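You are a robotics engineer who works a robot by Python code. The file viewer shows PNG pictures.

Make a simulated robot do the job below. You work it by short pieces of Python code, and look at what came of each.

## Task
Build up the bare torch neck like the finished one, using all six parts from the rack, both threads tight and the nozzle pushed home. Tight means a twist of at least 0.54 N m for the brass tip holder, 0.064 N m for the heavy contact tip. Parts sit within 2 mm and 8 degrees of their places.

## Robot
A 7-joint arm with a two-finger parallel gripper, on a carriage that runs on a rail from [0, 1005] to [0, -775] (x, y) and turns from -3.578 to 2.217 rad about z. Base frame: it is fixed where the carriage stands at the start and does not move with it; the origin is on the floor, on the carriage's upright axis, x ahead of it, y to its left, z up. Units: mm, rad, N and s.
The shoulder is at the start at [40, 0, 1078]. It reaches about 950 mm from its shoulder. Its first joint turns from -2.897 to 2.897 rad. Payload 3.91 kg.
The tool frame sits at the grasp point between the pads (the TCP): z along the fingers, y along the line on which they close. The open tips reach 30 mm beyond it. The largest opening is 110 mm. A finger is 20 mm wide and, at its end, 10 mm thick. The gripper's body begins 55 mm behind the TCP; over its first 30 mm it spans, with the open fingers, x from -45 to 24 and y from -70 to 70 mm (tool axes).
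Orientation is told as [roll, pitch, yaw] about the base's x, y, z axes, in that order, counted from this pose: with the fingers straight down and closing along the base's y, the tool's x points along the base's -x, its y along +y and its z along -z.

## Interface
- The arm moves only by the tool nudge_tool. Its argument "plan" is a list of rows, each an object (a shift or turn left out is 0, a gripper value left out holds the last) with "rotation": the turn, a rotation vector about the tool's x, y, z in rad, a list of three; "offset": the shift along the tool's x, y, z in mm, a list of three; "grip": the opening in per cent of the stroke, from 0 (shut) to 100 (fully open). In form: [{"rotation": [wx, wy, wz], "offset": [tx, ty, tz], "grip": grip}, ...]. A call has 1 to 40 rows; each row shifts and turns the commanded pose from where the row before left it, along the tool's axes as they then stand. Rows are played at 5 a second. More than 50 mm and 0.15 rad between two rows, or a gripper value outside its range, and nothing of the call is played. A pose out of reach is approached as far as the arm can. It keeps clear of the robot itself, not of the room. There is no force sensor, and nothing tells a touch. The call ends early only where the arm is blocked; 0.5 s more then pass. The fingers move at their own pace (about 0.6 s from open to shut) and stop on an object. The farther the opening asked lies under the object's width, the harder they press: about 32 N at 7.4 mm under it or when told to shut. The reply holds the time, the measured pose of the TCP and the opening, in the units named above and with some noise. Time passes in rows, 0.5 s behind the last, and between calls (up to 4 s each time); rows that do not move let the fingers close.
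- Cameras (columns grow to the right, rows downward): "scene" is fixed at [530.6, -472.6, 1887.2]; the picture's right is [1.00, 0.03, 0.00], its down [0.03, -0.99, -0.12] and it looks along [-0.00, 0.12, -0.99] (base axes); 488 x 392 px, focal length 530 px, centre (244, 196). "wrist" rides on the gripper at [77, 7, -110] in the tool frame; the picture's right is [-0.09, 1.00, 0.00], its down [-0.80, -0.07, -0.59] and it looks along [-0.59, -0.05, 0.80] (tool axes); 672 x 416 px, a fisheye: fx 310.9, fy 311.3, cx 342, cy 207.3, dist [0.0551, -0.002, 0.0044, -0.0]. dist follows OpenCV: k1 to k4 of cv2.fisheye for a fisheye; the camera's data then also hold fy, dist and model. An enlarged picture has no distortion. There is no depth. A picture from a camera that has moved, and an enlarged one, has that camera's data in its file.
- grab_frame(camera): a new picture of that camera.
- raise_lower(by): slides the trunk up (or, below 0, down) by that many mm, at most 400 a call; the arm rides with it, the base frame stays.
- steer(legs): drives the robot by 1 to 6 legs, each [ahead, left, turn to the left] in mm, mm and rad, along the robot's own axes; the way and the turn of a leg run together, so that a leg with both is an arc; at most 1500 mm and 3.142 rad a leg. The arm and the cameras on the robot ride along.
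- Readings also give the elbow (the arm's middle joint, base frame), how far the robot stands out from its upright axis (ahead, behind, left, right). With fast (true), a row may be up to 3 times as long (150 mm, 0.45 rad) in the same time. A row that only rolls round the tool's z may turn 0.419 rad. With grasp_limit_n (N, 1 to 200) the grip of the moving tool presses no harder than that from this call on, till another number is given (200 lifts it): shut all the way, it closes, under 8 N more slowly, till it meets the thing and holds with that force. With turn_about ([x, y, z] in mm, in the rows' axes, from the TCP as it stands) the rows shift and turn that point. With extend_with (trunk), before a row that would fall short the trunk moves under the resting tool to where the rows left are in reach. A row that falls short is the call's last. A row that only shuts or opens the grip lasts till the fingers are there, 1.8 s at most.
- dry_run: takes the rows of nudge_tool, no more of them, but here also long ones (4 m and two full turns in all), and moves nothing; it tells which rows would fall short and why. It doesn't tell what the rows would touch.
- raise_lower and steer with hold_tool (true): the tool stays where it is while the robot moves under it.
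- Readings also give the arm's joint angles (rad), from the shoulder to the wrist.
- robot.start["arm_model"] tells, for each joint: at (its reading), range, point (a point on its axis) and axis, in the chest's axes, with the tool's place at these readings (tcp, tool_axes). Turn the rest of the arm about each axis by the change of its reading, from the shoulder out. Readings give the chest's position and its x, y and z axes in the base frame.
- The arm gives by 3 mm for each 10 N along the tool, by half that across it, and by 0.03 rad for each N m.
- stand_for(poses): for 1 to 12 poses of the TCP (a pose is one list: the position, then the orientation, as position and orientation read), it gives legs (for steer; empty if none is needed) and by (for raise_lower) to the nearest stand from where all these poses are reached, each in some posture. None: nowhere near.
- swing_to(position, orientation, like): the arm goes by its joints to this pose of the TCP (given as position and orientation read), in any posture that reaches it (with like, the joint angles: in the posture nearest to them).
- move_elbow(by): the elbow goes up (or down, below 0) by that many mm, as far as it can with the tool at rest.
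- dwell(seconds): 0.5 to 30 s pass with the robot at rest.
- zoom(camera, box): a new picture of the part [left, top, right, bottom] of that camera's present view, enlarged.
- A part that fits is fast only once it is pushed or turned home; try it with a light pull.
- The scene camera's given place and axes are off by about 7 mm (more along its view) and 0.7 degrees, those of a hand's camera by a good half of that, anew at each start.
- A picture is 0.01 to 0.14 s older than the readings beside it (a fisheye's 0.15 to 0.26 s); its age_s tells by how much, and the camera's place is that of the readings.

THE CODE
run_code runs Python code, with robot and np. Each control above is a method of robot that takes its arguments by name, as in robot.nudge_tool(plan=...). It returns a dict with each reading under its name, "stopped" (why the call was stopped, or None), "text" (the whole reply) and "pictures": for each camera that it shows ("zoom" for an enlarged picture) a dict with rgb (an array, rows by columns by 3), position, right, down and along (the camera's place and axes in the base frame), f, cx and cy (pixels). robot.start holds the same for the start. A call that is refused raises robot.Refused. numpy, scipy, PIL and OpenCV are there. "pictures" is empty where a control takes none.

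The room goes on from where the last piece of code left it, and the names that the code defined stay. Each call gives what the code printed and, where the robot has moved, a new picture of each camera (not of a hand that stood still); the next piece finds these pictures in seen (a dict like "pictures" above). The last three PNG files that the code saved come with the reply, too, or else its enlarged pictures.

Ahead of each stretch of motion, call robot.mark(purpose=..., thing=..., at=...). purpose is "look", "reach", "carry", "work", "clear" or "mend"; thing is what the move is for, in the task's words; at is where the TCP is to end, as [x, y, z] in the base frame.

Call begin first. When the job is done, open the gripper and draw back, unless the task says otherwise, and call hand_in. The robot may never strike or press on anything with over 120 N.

Request:
begin()

```text
The code runs in /workdir/runs/start0.
t: 0.0
position: [131.4, -415.6, 1250.2]
orientation: [0.0, 0.0, 0.0]
width: 109.9
joint angles: [0.703, 0.087, -0.7, 1.604, 0.056, 1.471, -1.407]
elbow: [68.7, -58.6, 1453.6]
trunk travel left (down, up): [-523.0, 67.0]
robot x, y, heading: [-0.2, -2.1, -0.001]
stands out: [209.0, 209.0, 1215.0, 985.0]
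chest position: [-0.4, 0.2, 1077.4]
chest axes: [[1.0, 0.0, 0.0], [0.0, 1.0, 0.0], [0.0, 0.0, 1.0]]
at 0 s; pictures: scene, wrist
```

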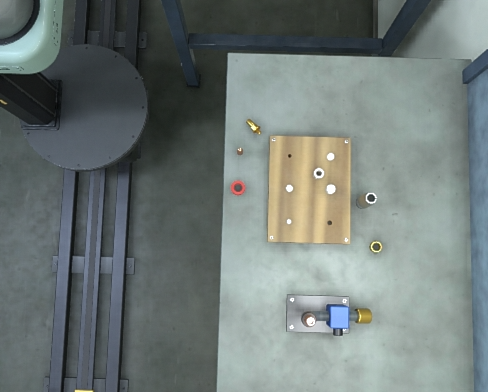

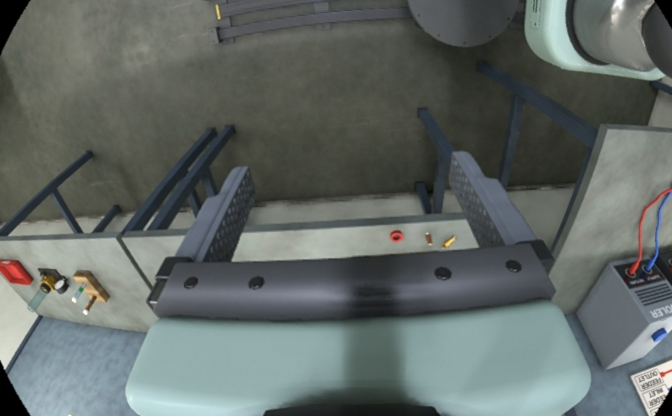

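```python
import pprint
from PIL import Image
s=robot.start
for k,v in s.items():
    if k not in('pictures',): print(k, v)
for c,p in s['pictures'].items():
    print(c,{k:v for k,v in p.items() if k!='rgb'})
def zoom(cam,box,name):
    r=robot.zoom(camera=cam,box=box)
    p=r['pictures']['zoom']
    Image.fromarray(p['rgb']).save(name)
    return p
z1=zoom('scene',[215,105,395,265],'z1.png')
z2=zoom('scene',[275,275,385,355],'z2.png')
print({k:v for k,v in z1.items() if k!='rgb'}, z1['rgb'].shape)
```

```text
stopped None
text t: 0.0
position: [131.4, -415.6, 1250.2]
orientation: [0.0, 0.0, 0.0]
width: 109.9
joint angles: [0.703, 0.087, -0.7, 1.604, 0.056, 1.471, -1.407]
elbow: [68.7, -58.6, 1453.6]
trunk travel left (down, up): [-523.0, 67.0]
robot x, y, heading: [-0.2, -2.1, -0.001]
stands out: [209.0, 209.0, 1215.0, 985.0]
chest position: [-0.4, 0.2, 1077.4]
chest axes: [[1.0, 0.0, 0.0], [0.0, 1.0, 0.0], [0.0, 0.0, 1.0]]
t 0.0
position [131.4, -415.6, 1250.2]
orientation [0.0, 0.0, 0.0]
width 109.9
joint angles [0.703, 0.087, -0.7, 1.604, 0.056, 1.471, -1.407]
elbow [68.7, -58.6, 1453.6]
trunk travel left (down, up) [-523.0, 67.0]
robot x, y, heading [-0.2, -2.1, -0.001]
stands out [209.0, 209.0, 1215.0, 985.0]
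chest position [-0.4, 0.2, 1077.4]
chest axes [[1.0, 0.0, 0.0], [0.0, 1.0, 0.0], [0.0, 0.0, 1.0]]
arm_model {'at': [0.70424, 0.08674, -0.69935, 1.60326, 0.05603, 1.47184, -1.40726], 'range': [[-2.86234, 2.86234], [-1.46608, 2.05949], [-2.56563, 2.56563], [0.03491, 2.56563], [-2.86234, 2.86234], [-2.00713, 2.00713], [-3.00197, 3.00197]], 'point': [[40.0, 0.0, -160.0], [40.0, 0.0, 0.0], [47.5, -6.4, 113.6], [71.3, -58.5, 376.1], [92.7, -175.0, 402.3], [132.3, -415.3, 378.1], [132.3, -415.3, 308.1]], 'axis': [[0.0, 0.0, -1.0], [0.6474, 0.7621, 0.0], [0.0661, -0.0561, 0.9962], [0.9842, 0.168, -0.0558], [0.162, -0.9819, -0.0986], [0.9867, 0.1628, -0.0001], [0.0, -0.0001, -1.0]], 'slides': [False, False, False, False, False, False, False], 'tcp': [132.3, -415.3, 173.1], 'tool_axes': [[-1.0, 0.0, 0.0], [0.0, 1.0, -0.0001], [0.0, -0.0001, -1.0]]}
scene {'position': array([ 530.6, -472.6, 1887.2]), 'right': array([0.9996, 0.0284, 0.    ]), 'down': array([ 0.0282, -0.9924, -0.1202]), 'along': array([-0.0034,  0.1201, -0.9928]), 'f': 529.5, 'cx': 244.0, 'cy': 196.0, 'age_s': 0.102}
wrist {'position': array([  55.2, -408.8, 1358.9]), 'right': array([0.0876, 0.9961, 0.0015]), 'down': array([ 0.8005, -0.0713,  0.595 ]), 'along': array([ 0.5928, -0.0509, -0.8037]), 'f': 310.9, 'cx': 342.0, 'cy': 207.3, 'fy': 311.3, 'dist': array([ 0.0551, -0.002 ,  0.0044, -0.    ]), 'model': 'fisheye', 'age_s': 0.168}
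{'position': array([ 530.6, -472.6, 1887.2]), 'right': array([0.9996, 0.0284, 0.    ]), 'down': array([ 0.0282, -0.9924, -0.1202]), 'along': array([-0.0034,  0.1201, -0.9928]), 'f': 1297.3, 'cx': 94.5, 'cy': 222.9, 'age_s': 0.102} (392, 488, 3)
at 0 s; pictures: z1.png, z2.png
```

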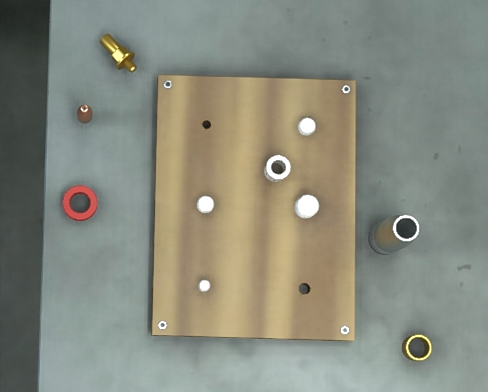

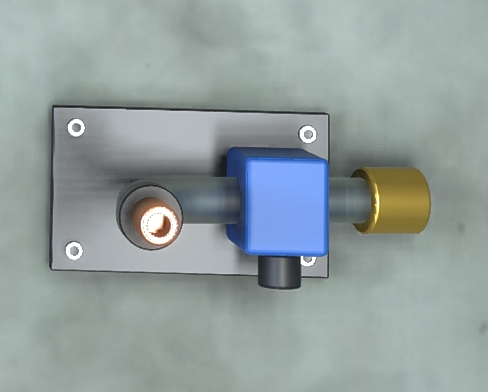

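```python
def grid(ps,name,cols=3):
    ims=[p['rgb'] for p in ps]
    h=max(i.shape[0] for i in ims); w=max(i.shape[1] for i in ims)
    rows=(len(ims)+cols-1)//cols
    out=np.zeros((h*rows,w*cols,3),np.uint8)
    for k,i in enumerate(ims):
        out[(k//cols)*h:(k//cols)*h+i.shape[0],(k%cols)*w:(k%cols)*w+i.shape[1]]=i
    Image.fromarray(out).save(name)
def zz(cam,c,w=60):
    ar={'scene':392/488,'wrist':416/672}[cam]
    return robot.zoom(camera=cam,box=[c[0]-w/2,c[1]-w/2*ar,c[0]+w/2,c[1]+w/2*ar])['pictures']['zoom']
cs={'holder':(254,127),'tip':(240,151),'red':(238,188),'white':(319,174),'nozzle':(367,200),'ring':(376,247)}
Z0={k:zz('scene',c,50) for k,c in cs.items()}
grid(list(Z0.values()),'a.png')
W=[zz('wrist',c,140) for c in [(70,290),(425,240),(600,310),(600,370)]]
grid(W,'b.png',2)
```

```text
at 0 s; pictures: a.png, b.png
```

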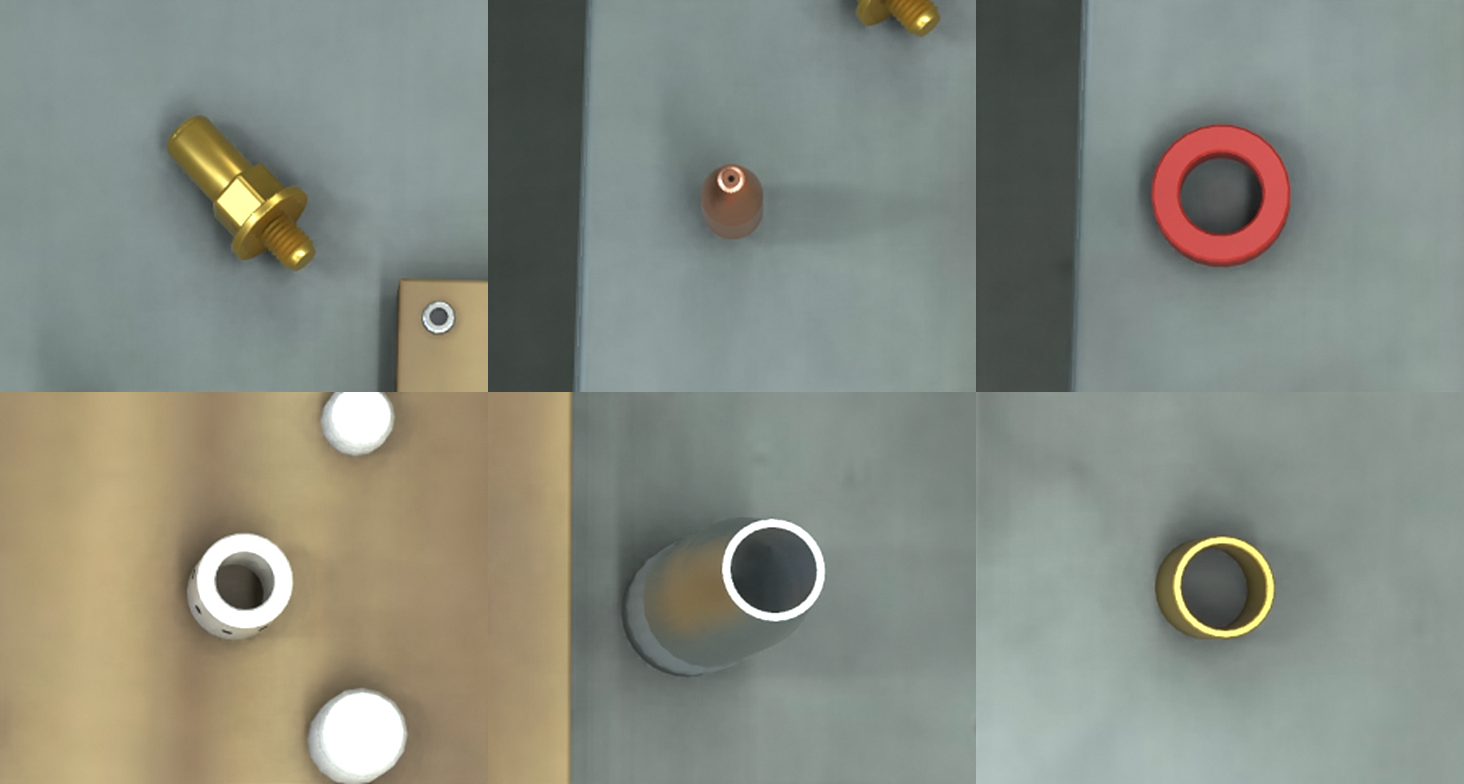

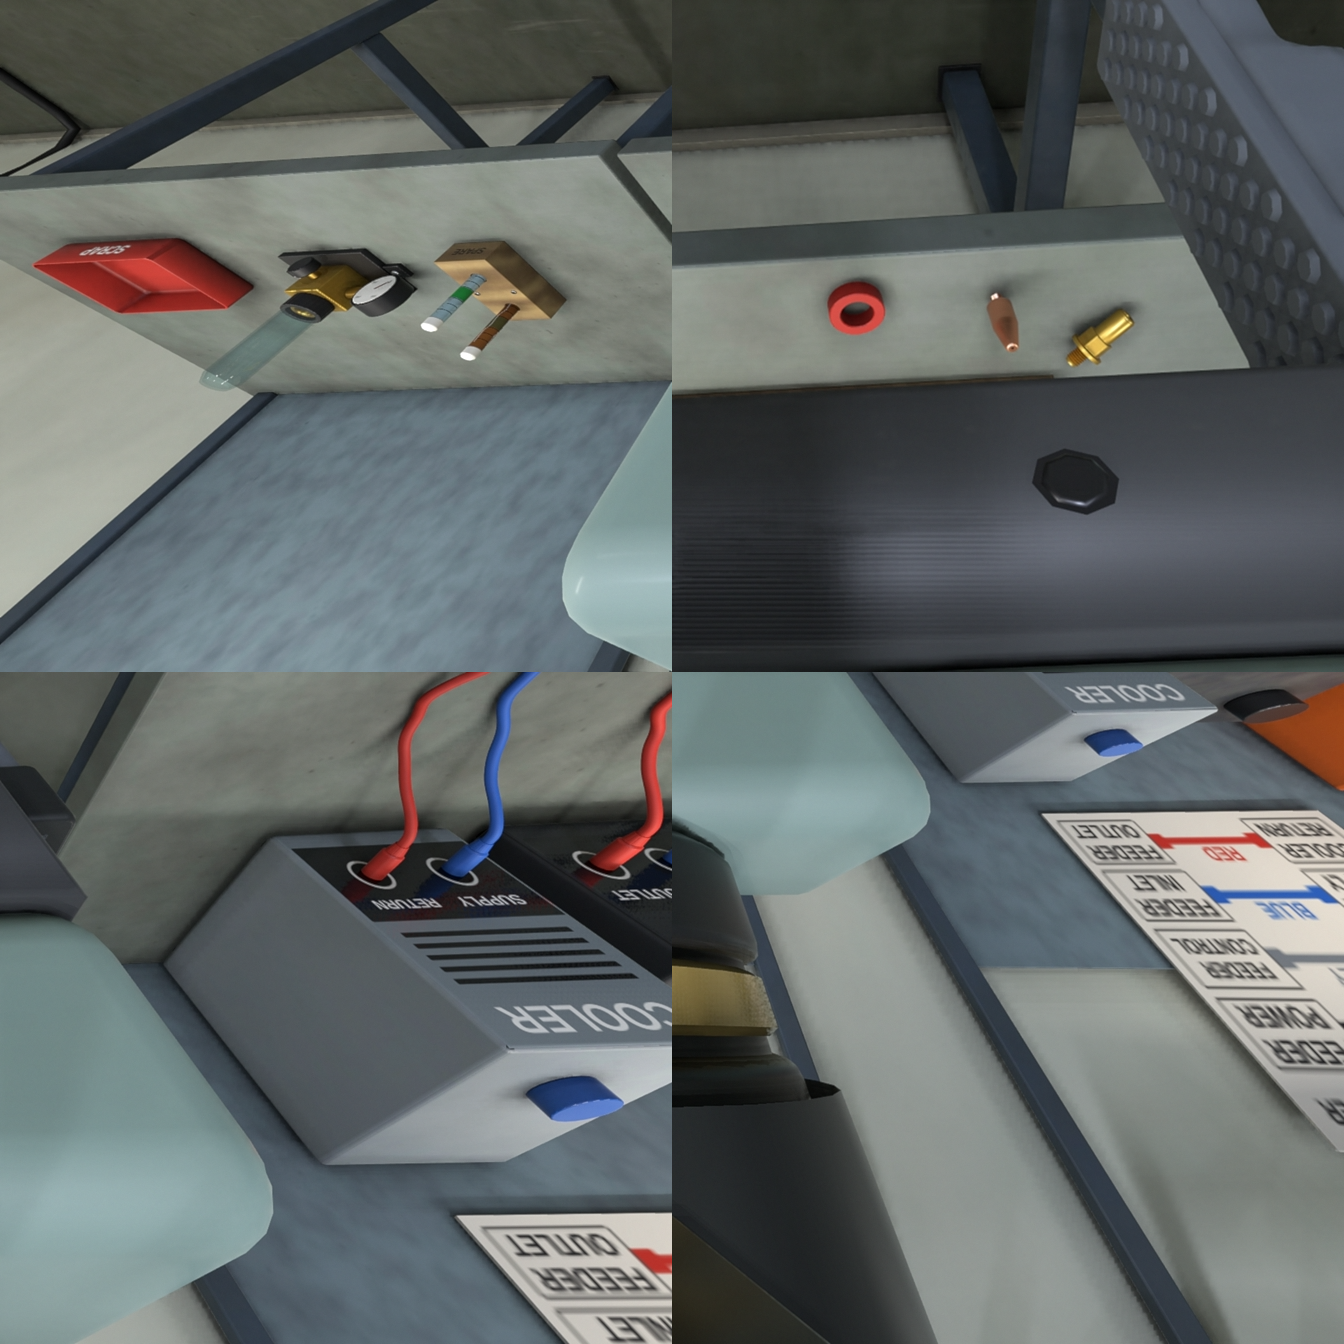

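```python
import cv2
from scipy.spatial.transform import Rotation as Rot
def ray(p,uv):
    u,v=uv
    if p.get('model')=='fisheye':
        x=(u-p['cx'])/p['f']; y=(v-p['cy'])/p['fy']
        rd=np.hypot(x,y); k=p['dist']; th=rd
        for _ in range(20):
            f=th*(1+k[0]*th**2+k[1]*th**4+k[2]*th**6+k[3]*th**8)-rd
            df=1+3*k[0]*th**2+5*k[1]*th**4+7*k[2]*th**6+9*k[3]*th**8
            th-=f/df
        d=np.array([x/rd*np.sin(th),y/rd*np.sin(th),np.cos(th)])
    else:
        d=np.array([(u-p['cx'])/p['f'],(v-p['cy'])/p.get('fy',p['f']),1.])
    w=d[0]*np.array(p['right'])+d[1]*np.array(p['down'])+d[2]*np.array(p['along'])
    return np.array(p['position'],float), w/np.linalg.norm(w)
def proj(p,X):
    X=np.atleast_2d(np.array(X,float))-p['position']
    x=X@p['right']; y=X@p['down']; z=X@p['along']
    if p.get('model')=='fisheye':
        r=np.hypot(x,y); th=np.arctan2(r,z); k=p['dist']
        rd=th*(1+k[0]*th**2+k[1]*th**4+k[2]*th**6+k[3]*th**8)
        o=np.stack([p['cx']+p['f']*rd*x/r,p['cy']+p['fy']*rd*y/r],1)
    else:
        o=np.stack([p['cx']+p['f']*x/z,p['cy']+p.get('fy',p['f'])*y/z],1)
    return o if len(o)>1 else o[0]
def onz(p,uv,z):
    o,d=ray(p,uv); return o+d*(z-o[2])/d[2]
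def tri(obs):
    A=np.zeros((3,3)); b=np.zeros(3); rs=[ray(p,uv) for p,uv in obs]
    for o,d in rs:
        M=np.eye(3)-np.outer(d,d); A+=M; b+=M@o
    X=np.linalg.solve(A,b)
    return X,[round(float(np.linalg.norm(np.cross(X-o,d))),2) for o,d in rs]
print({k:v for k,v in W[1].items() if k!='rgb'}, W[1]['rgb'].shape)
print('red',tri([(Z0['red'],(1221-976,194)),(W[1],(856-672,311))]))
print('tip',tri([(Z0['tip'],(731-488,178)),(W[1],(1013-672,347))]))
print('holder thr',tri([(Z0['holder'],(301,259)),(W[1],(1073-672,360))]))
print('holder end',tri([(Z0['holder'],(187,133)),(W[1],(1127-672,317))]))
Image.fromarray(zz('wrist',(425,240),70)['rgb']).save('a.png')
Image.fromarray(cv2.resize(s['pictures']['wrist']['rgb'],None,fx=2,fy=2,interpolation=cv2.INTER_CUBIC)).save('b.png')
Image.fromarray(cv2.resize(s['pictures']['scene']['rgb'],None,fx=2.5,fy=2.5,interpolation=cv2.INTER_CUBIC)).save('c.png')
```

```text
{'position': array([  55.2, -408.8, 1358.9]), 'right': array([0.0876, 0.9961, 0.0015]), 'down': array([ 0.8005, -0.0713,  0.595 ]), 'along': array([ 0.5928, -0.0509, -0.8037]), 'f': 1355.1, 'cx': -57.1, 'cy': 180.0, 'age_s': 0.168} (672, 672, 3)
red (array([ 515.01326799, -330.49627329,  858.56822711]), [1.79, 1.79])
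tip (array([ 516.60041892, -260.2446252 ,  889.16951118]), [1.3, 1.3])
holder thr (array([ 554.62992235, -221.29972877,  862.43291644]), [1.87, 1.87])
holder end (array([ 530.87769622, -195.64649142,  858.80789432]), [1.04, 1.04])
at 0 s; pictures: a.png, b.png, c.png
```

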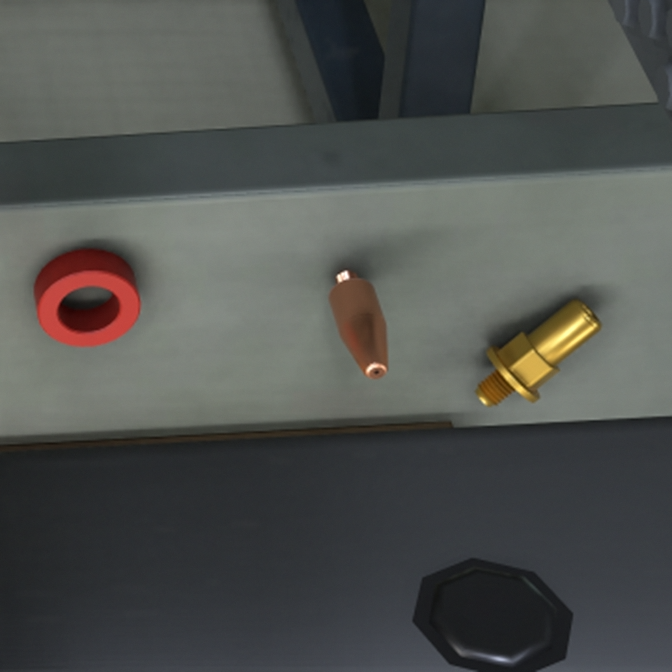

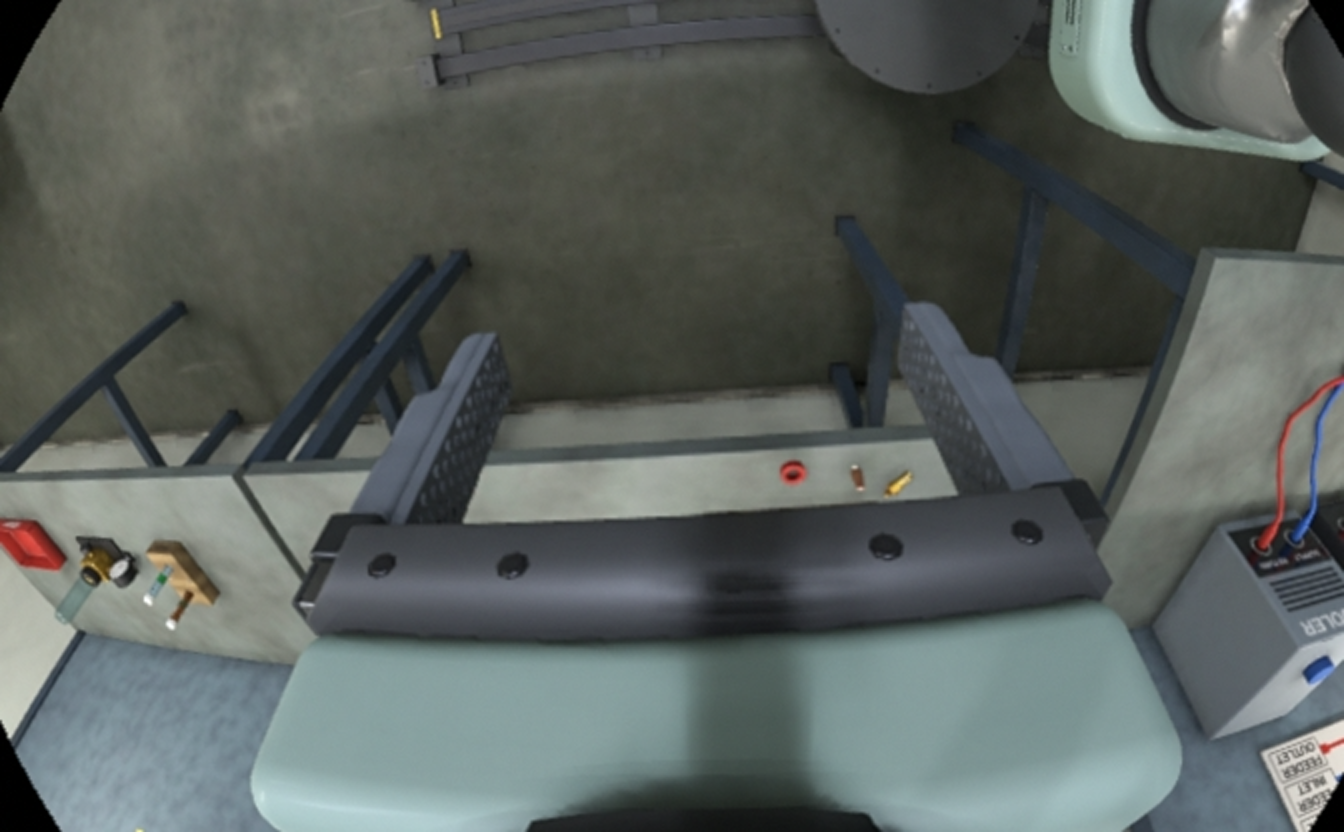

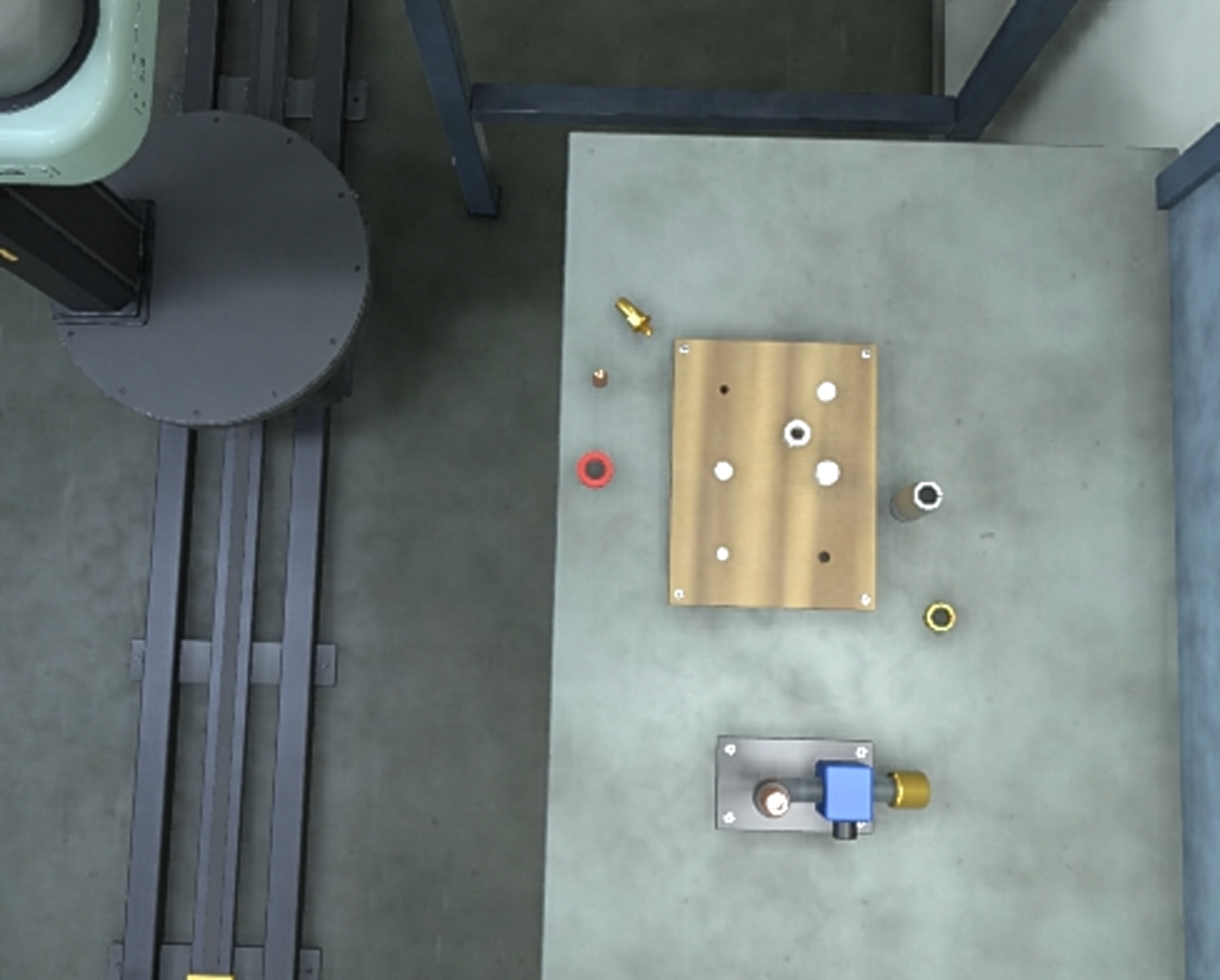

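```python
from scipy.spatial.transform import Slerp
R0=np.diag([-1.,1,-1])
def Rm(rpy): return Rot.from_euler('xyz',rpy).as_matrix()@R0
def rpy(R): return Rot.from_matrix(R@R0.T).as_euler('xyz')
def Rv(v): return Rot.from_rotvec(v).as_matrix()
def lean(deg,yawdeg=0): return Rv([0,0,np.radians(yawdeg)])@Rv([0,-np.radians(deg),0])@R0
print(lean(20)[:,2], rpy(lean(20)))
sc=s['pictures']['scene']
for k,uv,z in [('ring',(1223-976,586-392),868),('nozzle',(693-488,607-392),850),('white',(244,580-392),885)]:
    print(k,onz(Z0[k],uv,z))
for z in (950,1000,1050): print('neck',onz(z2,(159,225),z))
AM=s['arm_model']
def fk(q,chest=np.array([0,0,1077.4])):
    R=np.eye(3); t=np.zeros(3); pts=[]; axs=[]
    for i in range(7):
        a=np.array(AM['axis'][i]); a=a/np.linalg.norm(a); p=np.array(AM['point'][i])
        pts.append(R@p+t+chest); axs.append(R@a)
        Ri=Rv(a*(q[i]-AM['at'][i])); ti=p-Ri@p
        t=R@ti+t; R=R@Ri
    return R@np.array(AM['tcp'])+t+chest, R@np.array(AM['tool_axes']).T, pts, axs
print(fk(s['joint angles'])[:2])
poses=[[665,-590,1050,0,0,0],[790,-450,880,*rpy(lean(20))],[775,-365,900,*rpy(lean(20))],[515,-330,880,0,0,0]]
print(robot.stand_for(poses=poses))
print(robot.stand_for(poses=[[790,-450,880,0,0,0]]))
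```

```text
[ 0.34202014  0.         -0.93969262] [ 0.         -0.34906585  0.        ]
ring [ 783.37194865 -440.12766207  868.        ]
nozzle [ 761.76140052 -352.27078249  850.        ]
white [ 669.58426617 -303.24882151  885.        ]
neck [ 649.39394284 -574.99517441  950.        ]
neck [ 643.05623783 -569.53235034 1000.        ]
neck [ 636.71853281 -564.06952626 1050.        ]
(array([ 132.56862347, -415.29236623, 1250.15888027]), array([[-9.99999925e-01, -2.94265936e-04, -2.51718042e-04],
       [-2.94245738e-04,  9.99999958e-01, -8.02684967e-05],
       [ 2.51741649e-04, -8.01944237e-05, -9.99999970e-01]]))
{'stopped': None, 'text': 'legs: [[0.0, -374.9, 0.0]]\nby: 0.0', 'legs': [[0.0, -374.9, 0.0]], 'by': 0.0, 'pictures': {}}
{'stopped': None, 'text': 'legs: None\nby: None', 'legs': None, 'by': None, 'pictures': {}}
at 0 s; pictures: scene, wrist
```

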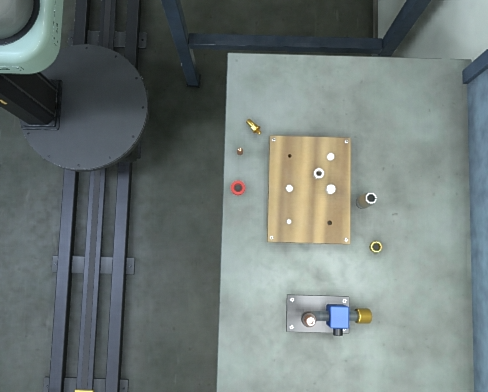

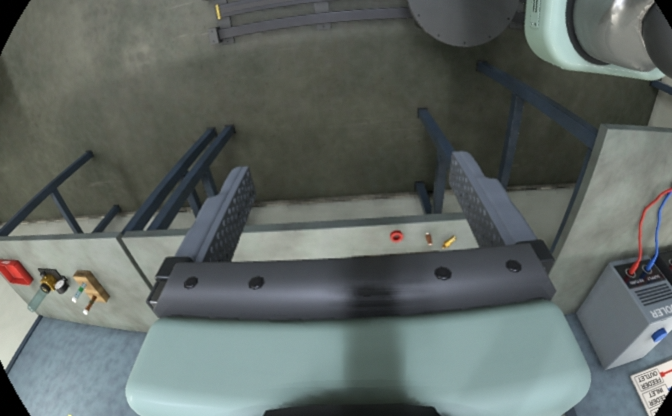

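```python
class St: pass
S=St(); S.p=np.array(s['position'],float); S.R=Rm(s['orientation']); S.g=100.; S.log=[]; S.last=s
def plan_rows(wps,smooth=0.5,p0=None,R0_=None,g0=None):
    # wps: dicts p,R,g,v(mm/s),w(rad/s),t(min s)
    p=(S.p if p0 is None else p0).copy(); R=(S.R if R0_ is None else R0_).copy(); g=S.g if g0 is None else g0
    dt=0.01; P=[p]; Q=[Rot.from_matrix(R).as_quat()]; G=[g]
    pp,RR,gg=p,R,g
    for w in wps:
        p1=np.array(w.get('p',pp),float); R1=w.get('R',RR); g1=w.get('g',gg)
        rv=Rot.from_matrix(RR.T@R1).as_rotvec()
        T=max(np.linalg.norm(p1-pp)/w.get('v',220),np.linalg.norm(rv)/w.get('w',0.68),w.get('t',0.02))
        n=max(1,int(np.ceil(T/dt)))
        for i in range(1,n+1):
            a=i/n; P.append(pp+(p1-pp)*a); q=Rot.from_matrix(RR@Rv(rv*a)).as_quat()
            if q@Q[-1]<0:q=-q
            Q.append(q); G.append(gg+(g1-gg)*a)
        pp,RR,gg=p1,R1,g1
    A=np.hstack([np.array(P),np.array(Q),np.array(G)[:,None]])
    k=max(1,int(smooth/dt)); ker=np.hanning(k+2)[1:-1]; ker/=ker.sum()
    A=np.vstack([np.repeat(A[:1],k,0),A,np.repeat(A[-1:],k,0)])
    A=np.stack([np.convolve(A[:,j],ker,'valid') for j in range(A.shape[1])],1)
    N=max(1,int(np.ceil((len(A)-1)*dt/0.2))); idx=np.linspace(0,len(A)-1,N+1)[1:]
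    rows=[]; poses=[]
    for t in idx:
        a=np.array([np.interp(t,np.arange(len(A)),A[:,j]) for j in range(8)])
        p1=a[:3]; R1=Rot.from_quat(a[3:7]).as_matrix()
        rows.append({'offset':[float(x) for x in R.T@(p1-p)],'rotation':[float(x) for x in Rot.from_matrix(R.T@R1).as_rotvec()],'grip':float(np.clip(a[7],0,100))})
        p,R=p1,R1; poses.append((p,R,rows[-1]['grip']))
    return rows,poses
def report(r,tag=''):
    S.last=r
    pm=np.array(r['position']); Rme=Rm(r['orientation'])
    e=Rot.from_matrix(Rme@S.R.T).as_rotvec()
    print(tag,'t',r['t'],'pos',r['position'],'rpy',r['orientation'],'w',r['width'],'| err',np.round(pm-S.p,1),np.round(e,4),'| q',r['joint angles'],'stopped',r['stopped'])
def play(rows,poses,tag='',**kw):
    for i in range(0,len(rows),40):
        r=robot.nudge_tool(plan=rows[i:i+40],**kw)
        S.p,S.R,S.g=poses[min(i+40,len(rows))-1]
        if r['stopped']: print(r['text']); break
    report(r,tag); return r
def go(wps,smooth=0.5,tag='',**kw):
    rows,poses=plan_rows(wps,smooth); return play(rows,poses,tag,**kw)
def dry(wps,smooth=0.5):
    rows,poses=plan_rows(wps,smooth); r=robot.dry_run(plan=rows[:40]); print(len(rows),r['text']); return r
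wp=[dict(p=[470,-290,1150],R=lean(20))]
dry(wp)
robot.mark(purpose='look',thing='finished torch neck and parts',at=[470,-290,1150])
r=go(wp,0.8)
print(r['text'], r['pictures'].keys())
```

```text
12 every row is in reach
 t 2.9 pos [471.5, -289.9, 1150.0] rpy [-0.002, -0.344, -0.001] w 109.9 | err [1.5 0.1 0. ] [-0.0019  0.0051 -0.0017] | q [0.353, 0.22, -0.375, 1.745, 0.37, 0.953, -0.885] stopped None
t: 2.9
position: [471.5, -289.9, 1150.0]
orientation: [-0.002, -0.344, -0.001]
width: 109.9
joint angles: [0.353, 0.22, -0.375, 1.745, 0.37, 0.953, -0.885]
elbow: [146.9, -53.8, 1440.0]
joints allow a turn about the tool's z of: [4.363, -2.094]
trunk travel left (down, up): [-523.0, 67.0]
robot x, y, heading: [-0.2, -2.1, -0.001]
stands out: [494.0, 209.0, 1215.0, 985.0]
chest position: [-0.6, 0.2, 1077.4]
chest axes: [[1.0, 0.0, 0.0002], [0.0, 1.0, 0.0], [-0.0002, 0.0, 1.0]] dict_keys([])
at 3 s; pictures: scene, wrist
```

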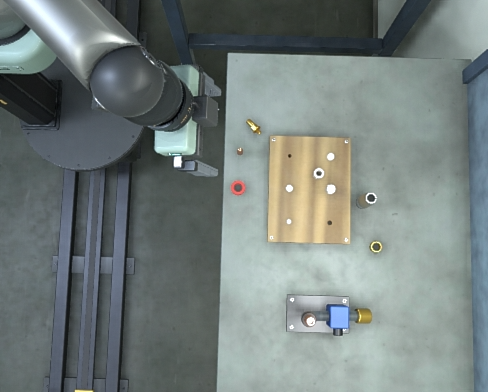

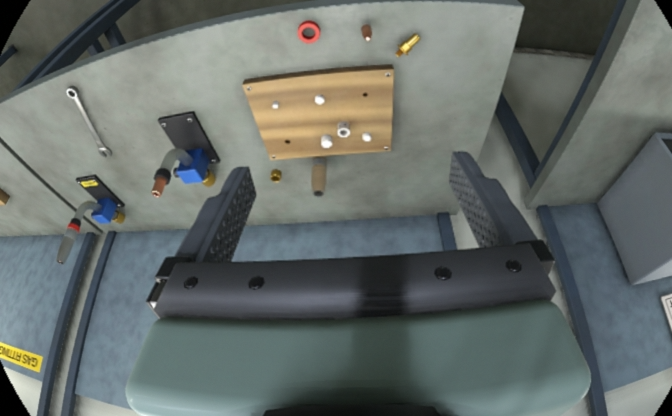

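```python
V1={'full':seen['wrist']}
for k,c,w in [('fin',(85,220),120),('neck',(180,160),120),('wrench',(90,122),120),('red',(309,32),60),('tip',(367,33),60),('holder',(408,44),60),('white',(343,131),60),('nozzle',(319,177),70),('ring',(276,175),50)]:
    V1[k]=zz('wrist',c,w)
def flip(p): return {'rgb':p['rgb'][::-1,::-1]}
grid([flip(V1[k]) for k in ['fin','neck']],'a.png',2)
grid([flip(V1[k]) for k in ['red','tip','holder','white','nozzle','ring']],'b.png',3)
grid([flip(V1['wrench'])],'c.png',1)
```

```text
at 3 s; pictures: a.png, c.png
```

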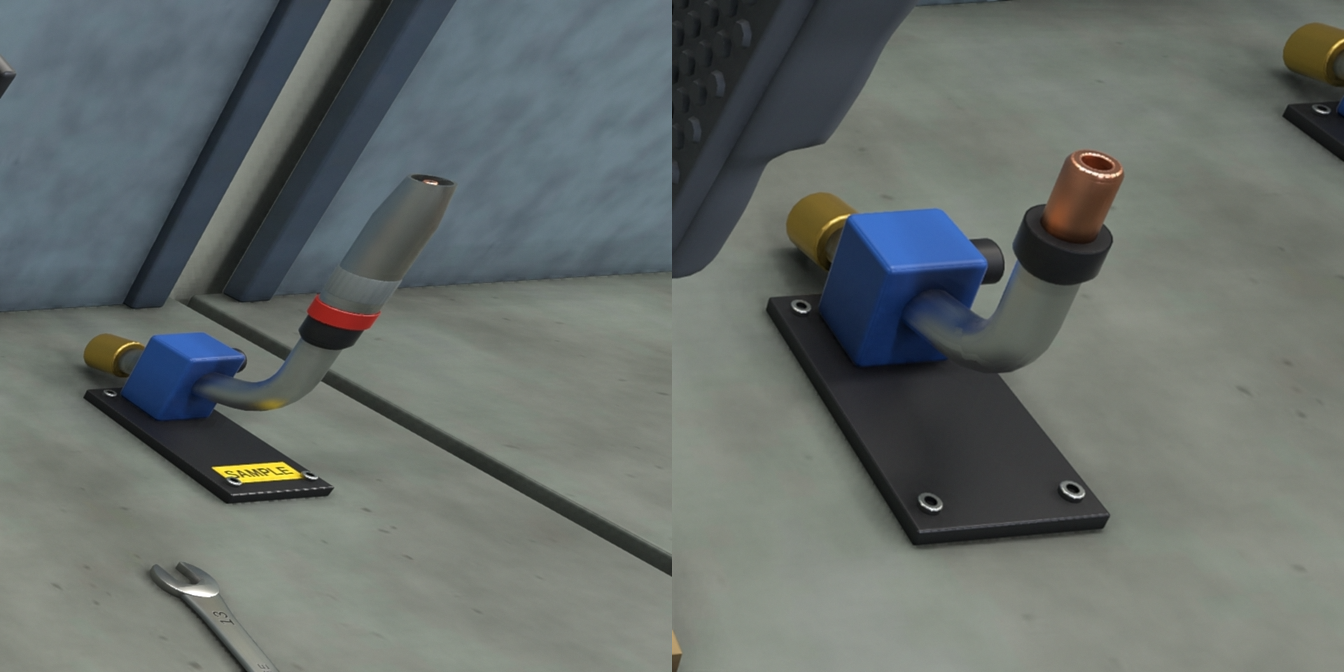

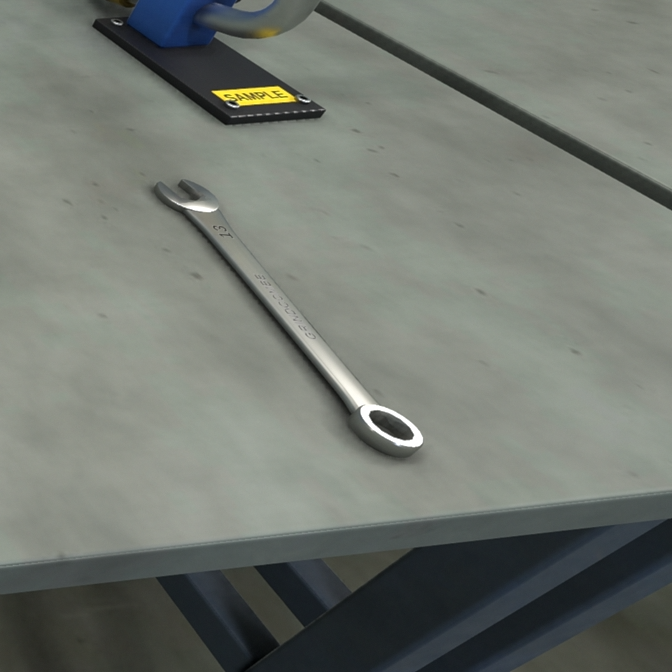

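View /workdir/runs/start0/b.png

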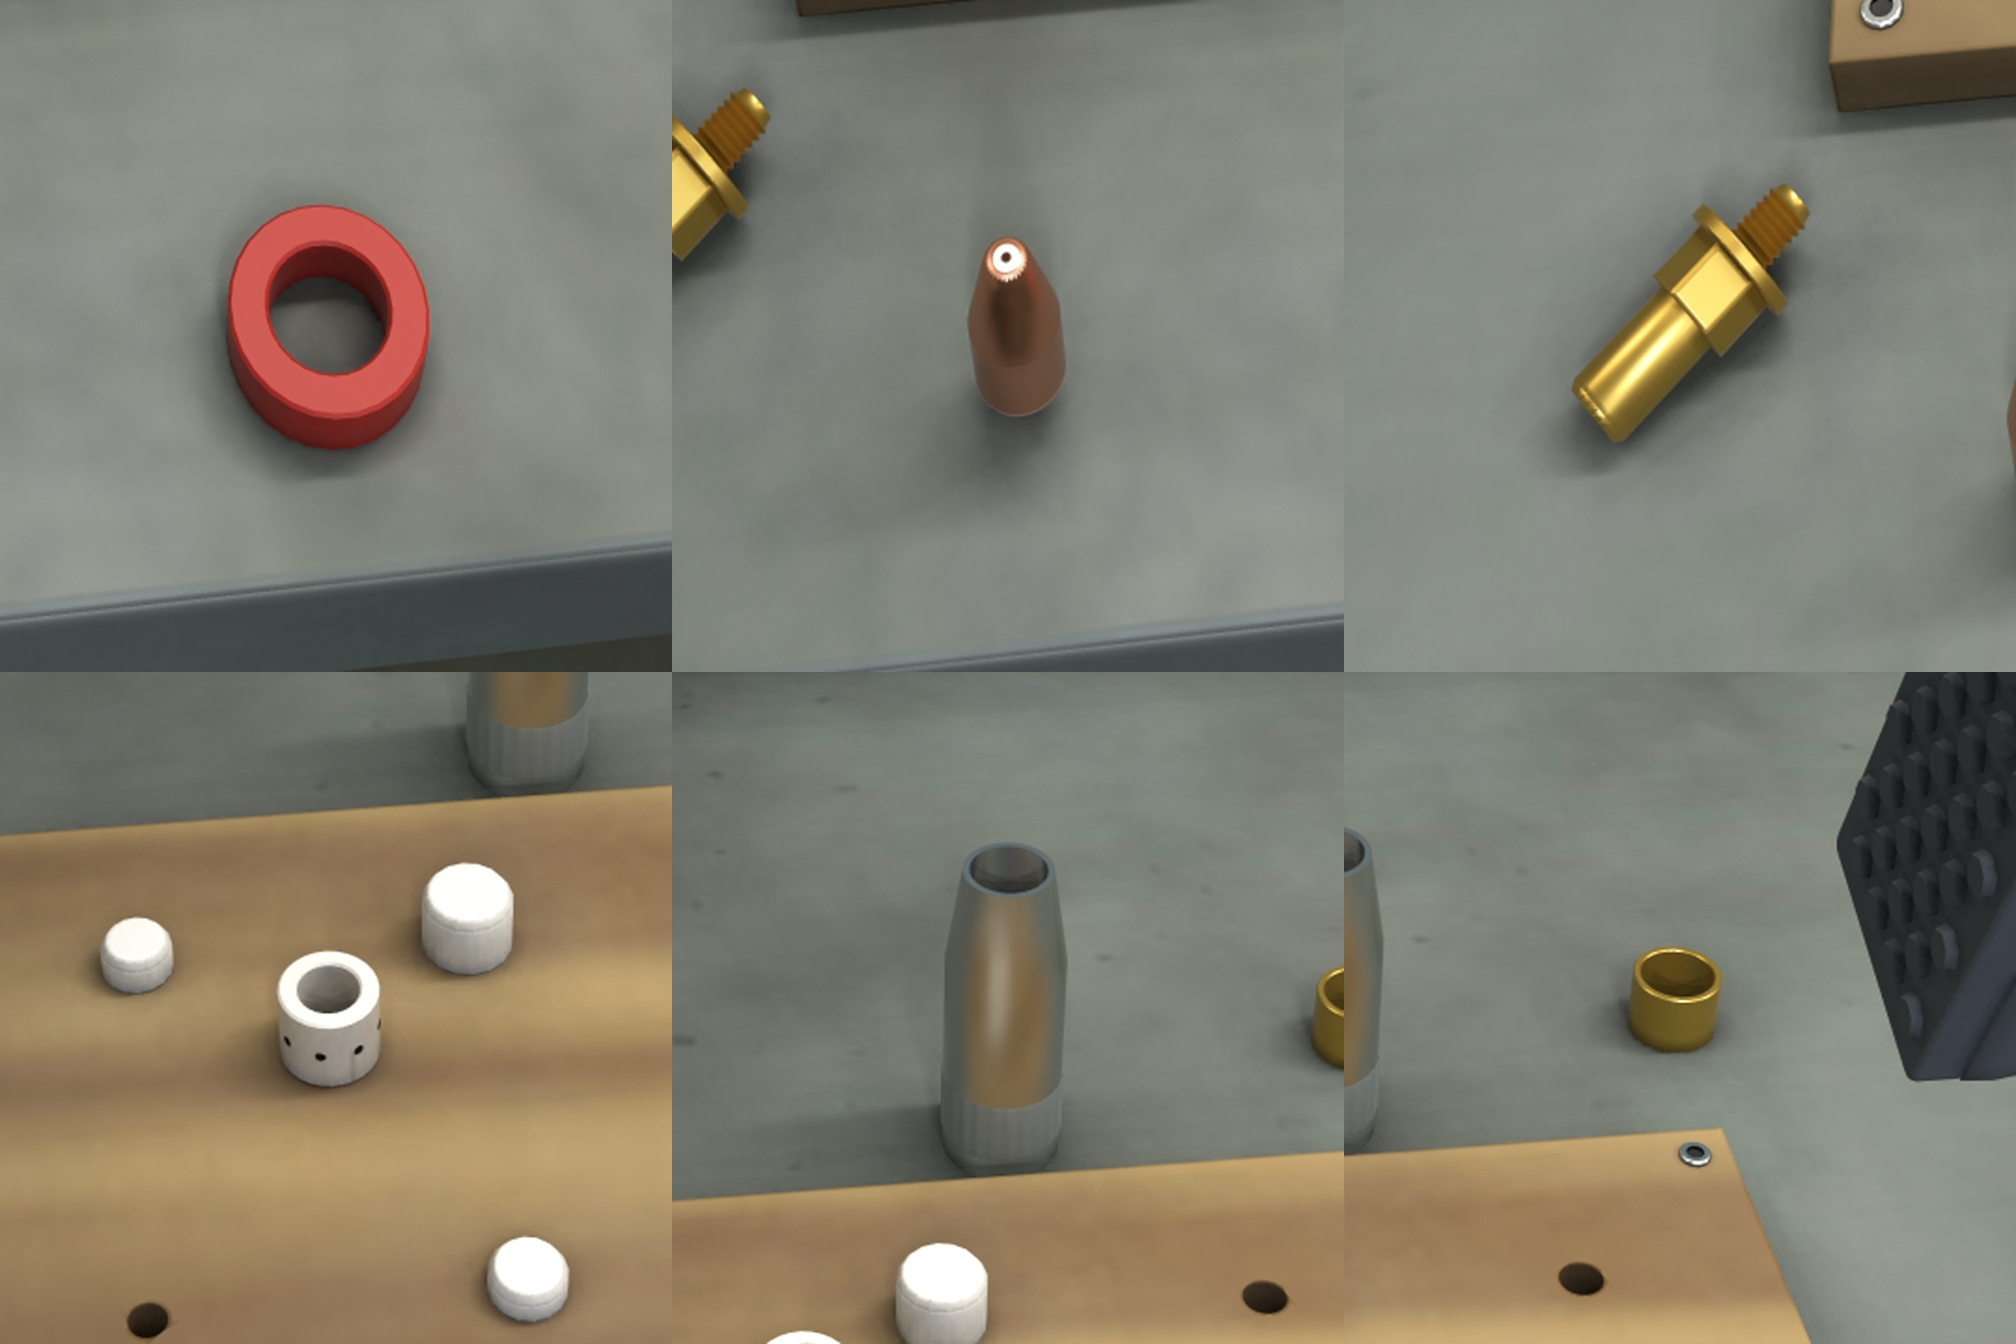

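```python
for i in range(6):
    r=robot.grab_frame(camera='wrist')
    p=r['pictures']['wrist']
    print({k:v for k,v in r.items() if k in('t','position','orientation','width','joint angles')}, p['position'],p['along'])
print(r.keys())
for k in V1: print(k,V1[k]['position'],V1[k]['along'],V1[k]['f'])
```

```text
{} [ 360.2 -282.8 1226.1] [ 0.829  -0.058  -0.5561]
{} [ 360.2 -282.8 1226.1] [ 0.829  -0.058  -0.5561]
{} [ 360.2 -282.8 1226.1] [ 0.829  -0.058  -0.5561]
{} [ 360.2 -282.8 1226.1] [ 0.829  -0.058  -0.5561]
{} [ 360.2 -282.8 1226.1] [ 0.829  -0.058  -0.5561]
{} [ 360.2 -282.8 1226.1] [ 0.829  -0.058  -0.5561]
dict_keys(['stopped', 'text', 'taken', 'pictures'])
full [ 360.2 -282.8 1226.1] [ 0.829  -0.058  -0.5561] 310.9
fin [ 360.2 -282.8 1226.1] [ 0.829  -0.058  -0.5561] 892.1
neck [ 360.2 -282.8 1226.1] [ 0.829  -0.058  -0.5561] 1298.9
wrench [ 360.2 -282.8 1226.1] [ 0.829  -0.058  -0.5561] 831.5
red [ 360.2 -282.8 1226.1] [ 0.829  -0.058  -0.5561] 2506.8
tip [ 360.2 -282.8 1226.1] [ 0.829  -0.058  -0.5561] 2506.8
holder [ 360.2 -282.8 1226.1] [ 0.829  -0.058  -0.5561] 2506.8
white [ 360.2 -282.8 1226.1] [ 0.829  -0.058  -0.5561] 2506.8
nozzle [ 360.2 -282.8 1226.1] [ 0.829  -0.058  -0.5561] 2506.8
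ring [ 360.2 -282.8 1226.1] [ 0.829  -0.058  -0.5561] 2506.8
at 3 s; pictures: none, as the robot has not moved
```

```python
scp=seen['scene']; w1=V1['full']
LM0={'b1':((273.6,139.8),(389.5,73.5)),'b2':((346.5,141.5),(387,148)),'b3':((346,239.6),(272.5,156.5)),'b4':((271.5,238),(248.5,86)),
 'h1':((289.5,156),(365,94.5)),'h2':((329.7,222.8),(288,141.5)),'n1':((292,299.6),(190,117)),'n2':((291.5,327),(165,122)),'n3':((344.5,300.7),(214,160)),
 'tip':((239.8,149.3),(367.7,38.5)),'red':((238,187.8),(309,33.5)),'white':((319,173.3),(343.4,132.5)),'nozzle':((371.2,198.2),(319,193)),'ring':((376,247),(276,178)),'neck':((310.6,320.6),(156,193))}
L={}
for k,(a,b) in LM0.items():
    X,e=tri([(scp,a),(w1,b)]); L[k]=X; print(k,np.round(X,1),e)
def zat(cam,full,X,w=None):
    uv=proj(full,X); w=w or {'scene':64,'wrist':72}[cam]
    H,Wd=full['rgb'].shape[:2]; h=w*H/Wd
    if not(0<uv[0]<Wd and 0<uv[1]<H): return None
    l=np.clip(uv[0]-w/2,0,Wd-w); t=np.clip(uv[1]-h/2,0,H-h)
    return robot.zoom(camera=cam,box=[float(l),float(t),float(l+w),float(t+h)])['pictures']['zoom']
ZS={k:zat('scene',scp,X) for k,X in L.items()}
ZV={1:{k:zat('wrist',w1,X) for k,X in L.items()}}
def ortho(p,C,size=30,n=300,ex=(1,0,0),ey=(0,1,0)):
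    g=(np.arange(n)-(n-1)/2)*size/n
    X=np.array(C)[None,None]+g[None,:,None]*np.array(ex)-g[:,None,None]*np.array(ey)
    uv=proj(p,X.reshape(-1,3)).reshape(n,n,2).astype(np.float32)
    return cv2.remap(p['rgb'],uv[...,0]-0.5,uv[...,1]-0.5,cv2.INTER_CUBIC)
def lab(im,t):
    im=im.copy(); cv2.putText(im,t,(4,16),0,0.55,(255,255,0),1,cv2.LINE_AA); return {'rgb':im}
grid([lab(ortho(ZS[k],L[k],36),k) for k in L],'a.png',5)
grid([lab(ortho(ZV[1][k],L[k],36),k) for k in L],'b.png',5)
```

```text
b1 [ 582.2 -234.8  875. ] [3.28, 3.28]
b2 [ 724.9 -234.3  871.6] [2.33, 2.33]
b3 [ 726.9 -425.6  866.2] [2.67, 2.67]
b4 [ 584.9 -425.5  862.3] [4.09, 4.09]
h1 [ 613.9 -266.8  874.4] [2.47, 2.47]
h2 [ 695.8 -392.9  866. ] [3.96, 3.96]
n1 [ 628.4 -542.1  851.6] [4.7, 4.7]
n2 [ 629.5 -593.4  849.2] [5.8, 5.8]
n3 [ 728.5 -540.5  855.1] [4.94, 4.94]
tip [ 517.4 -262.2  901.9] [2.4, 2.4]
red [ 517.2 -330.   870.8] [4.45, 4.45]
white [ 670.1 -301.3  886.3] [2.47, 2.47]
nozzle [ 761.1 -350.6  924.9] [3.17, 3.17]
ring [ 785.8 -436.6  863.7] [4.23, 4.23]
neck [ 647.6 -566.6  984.9] [4.35, 4.35]
at 3 s; pictures: a.png, b.png
```

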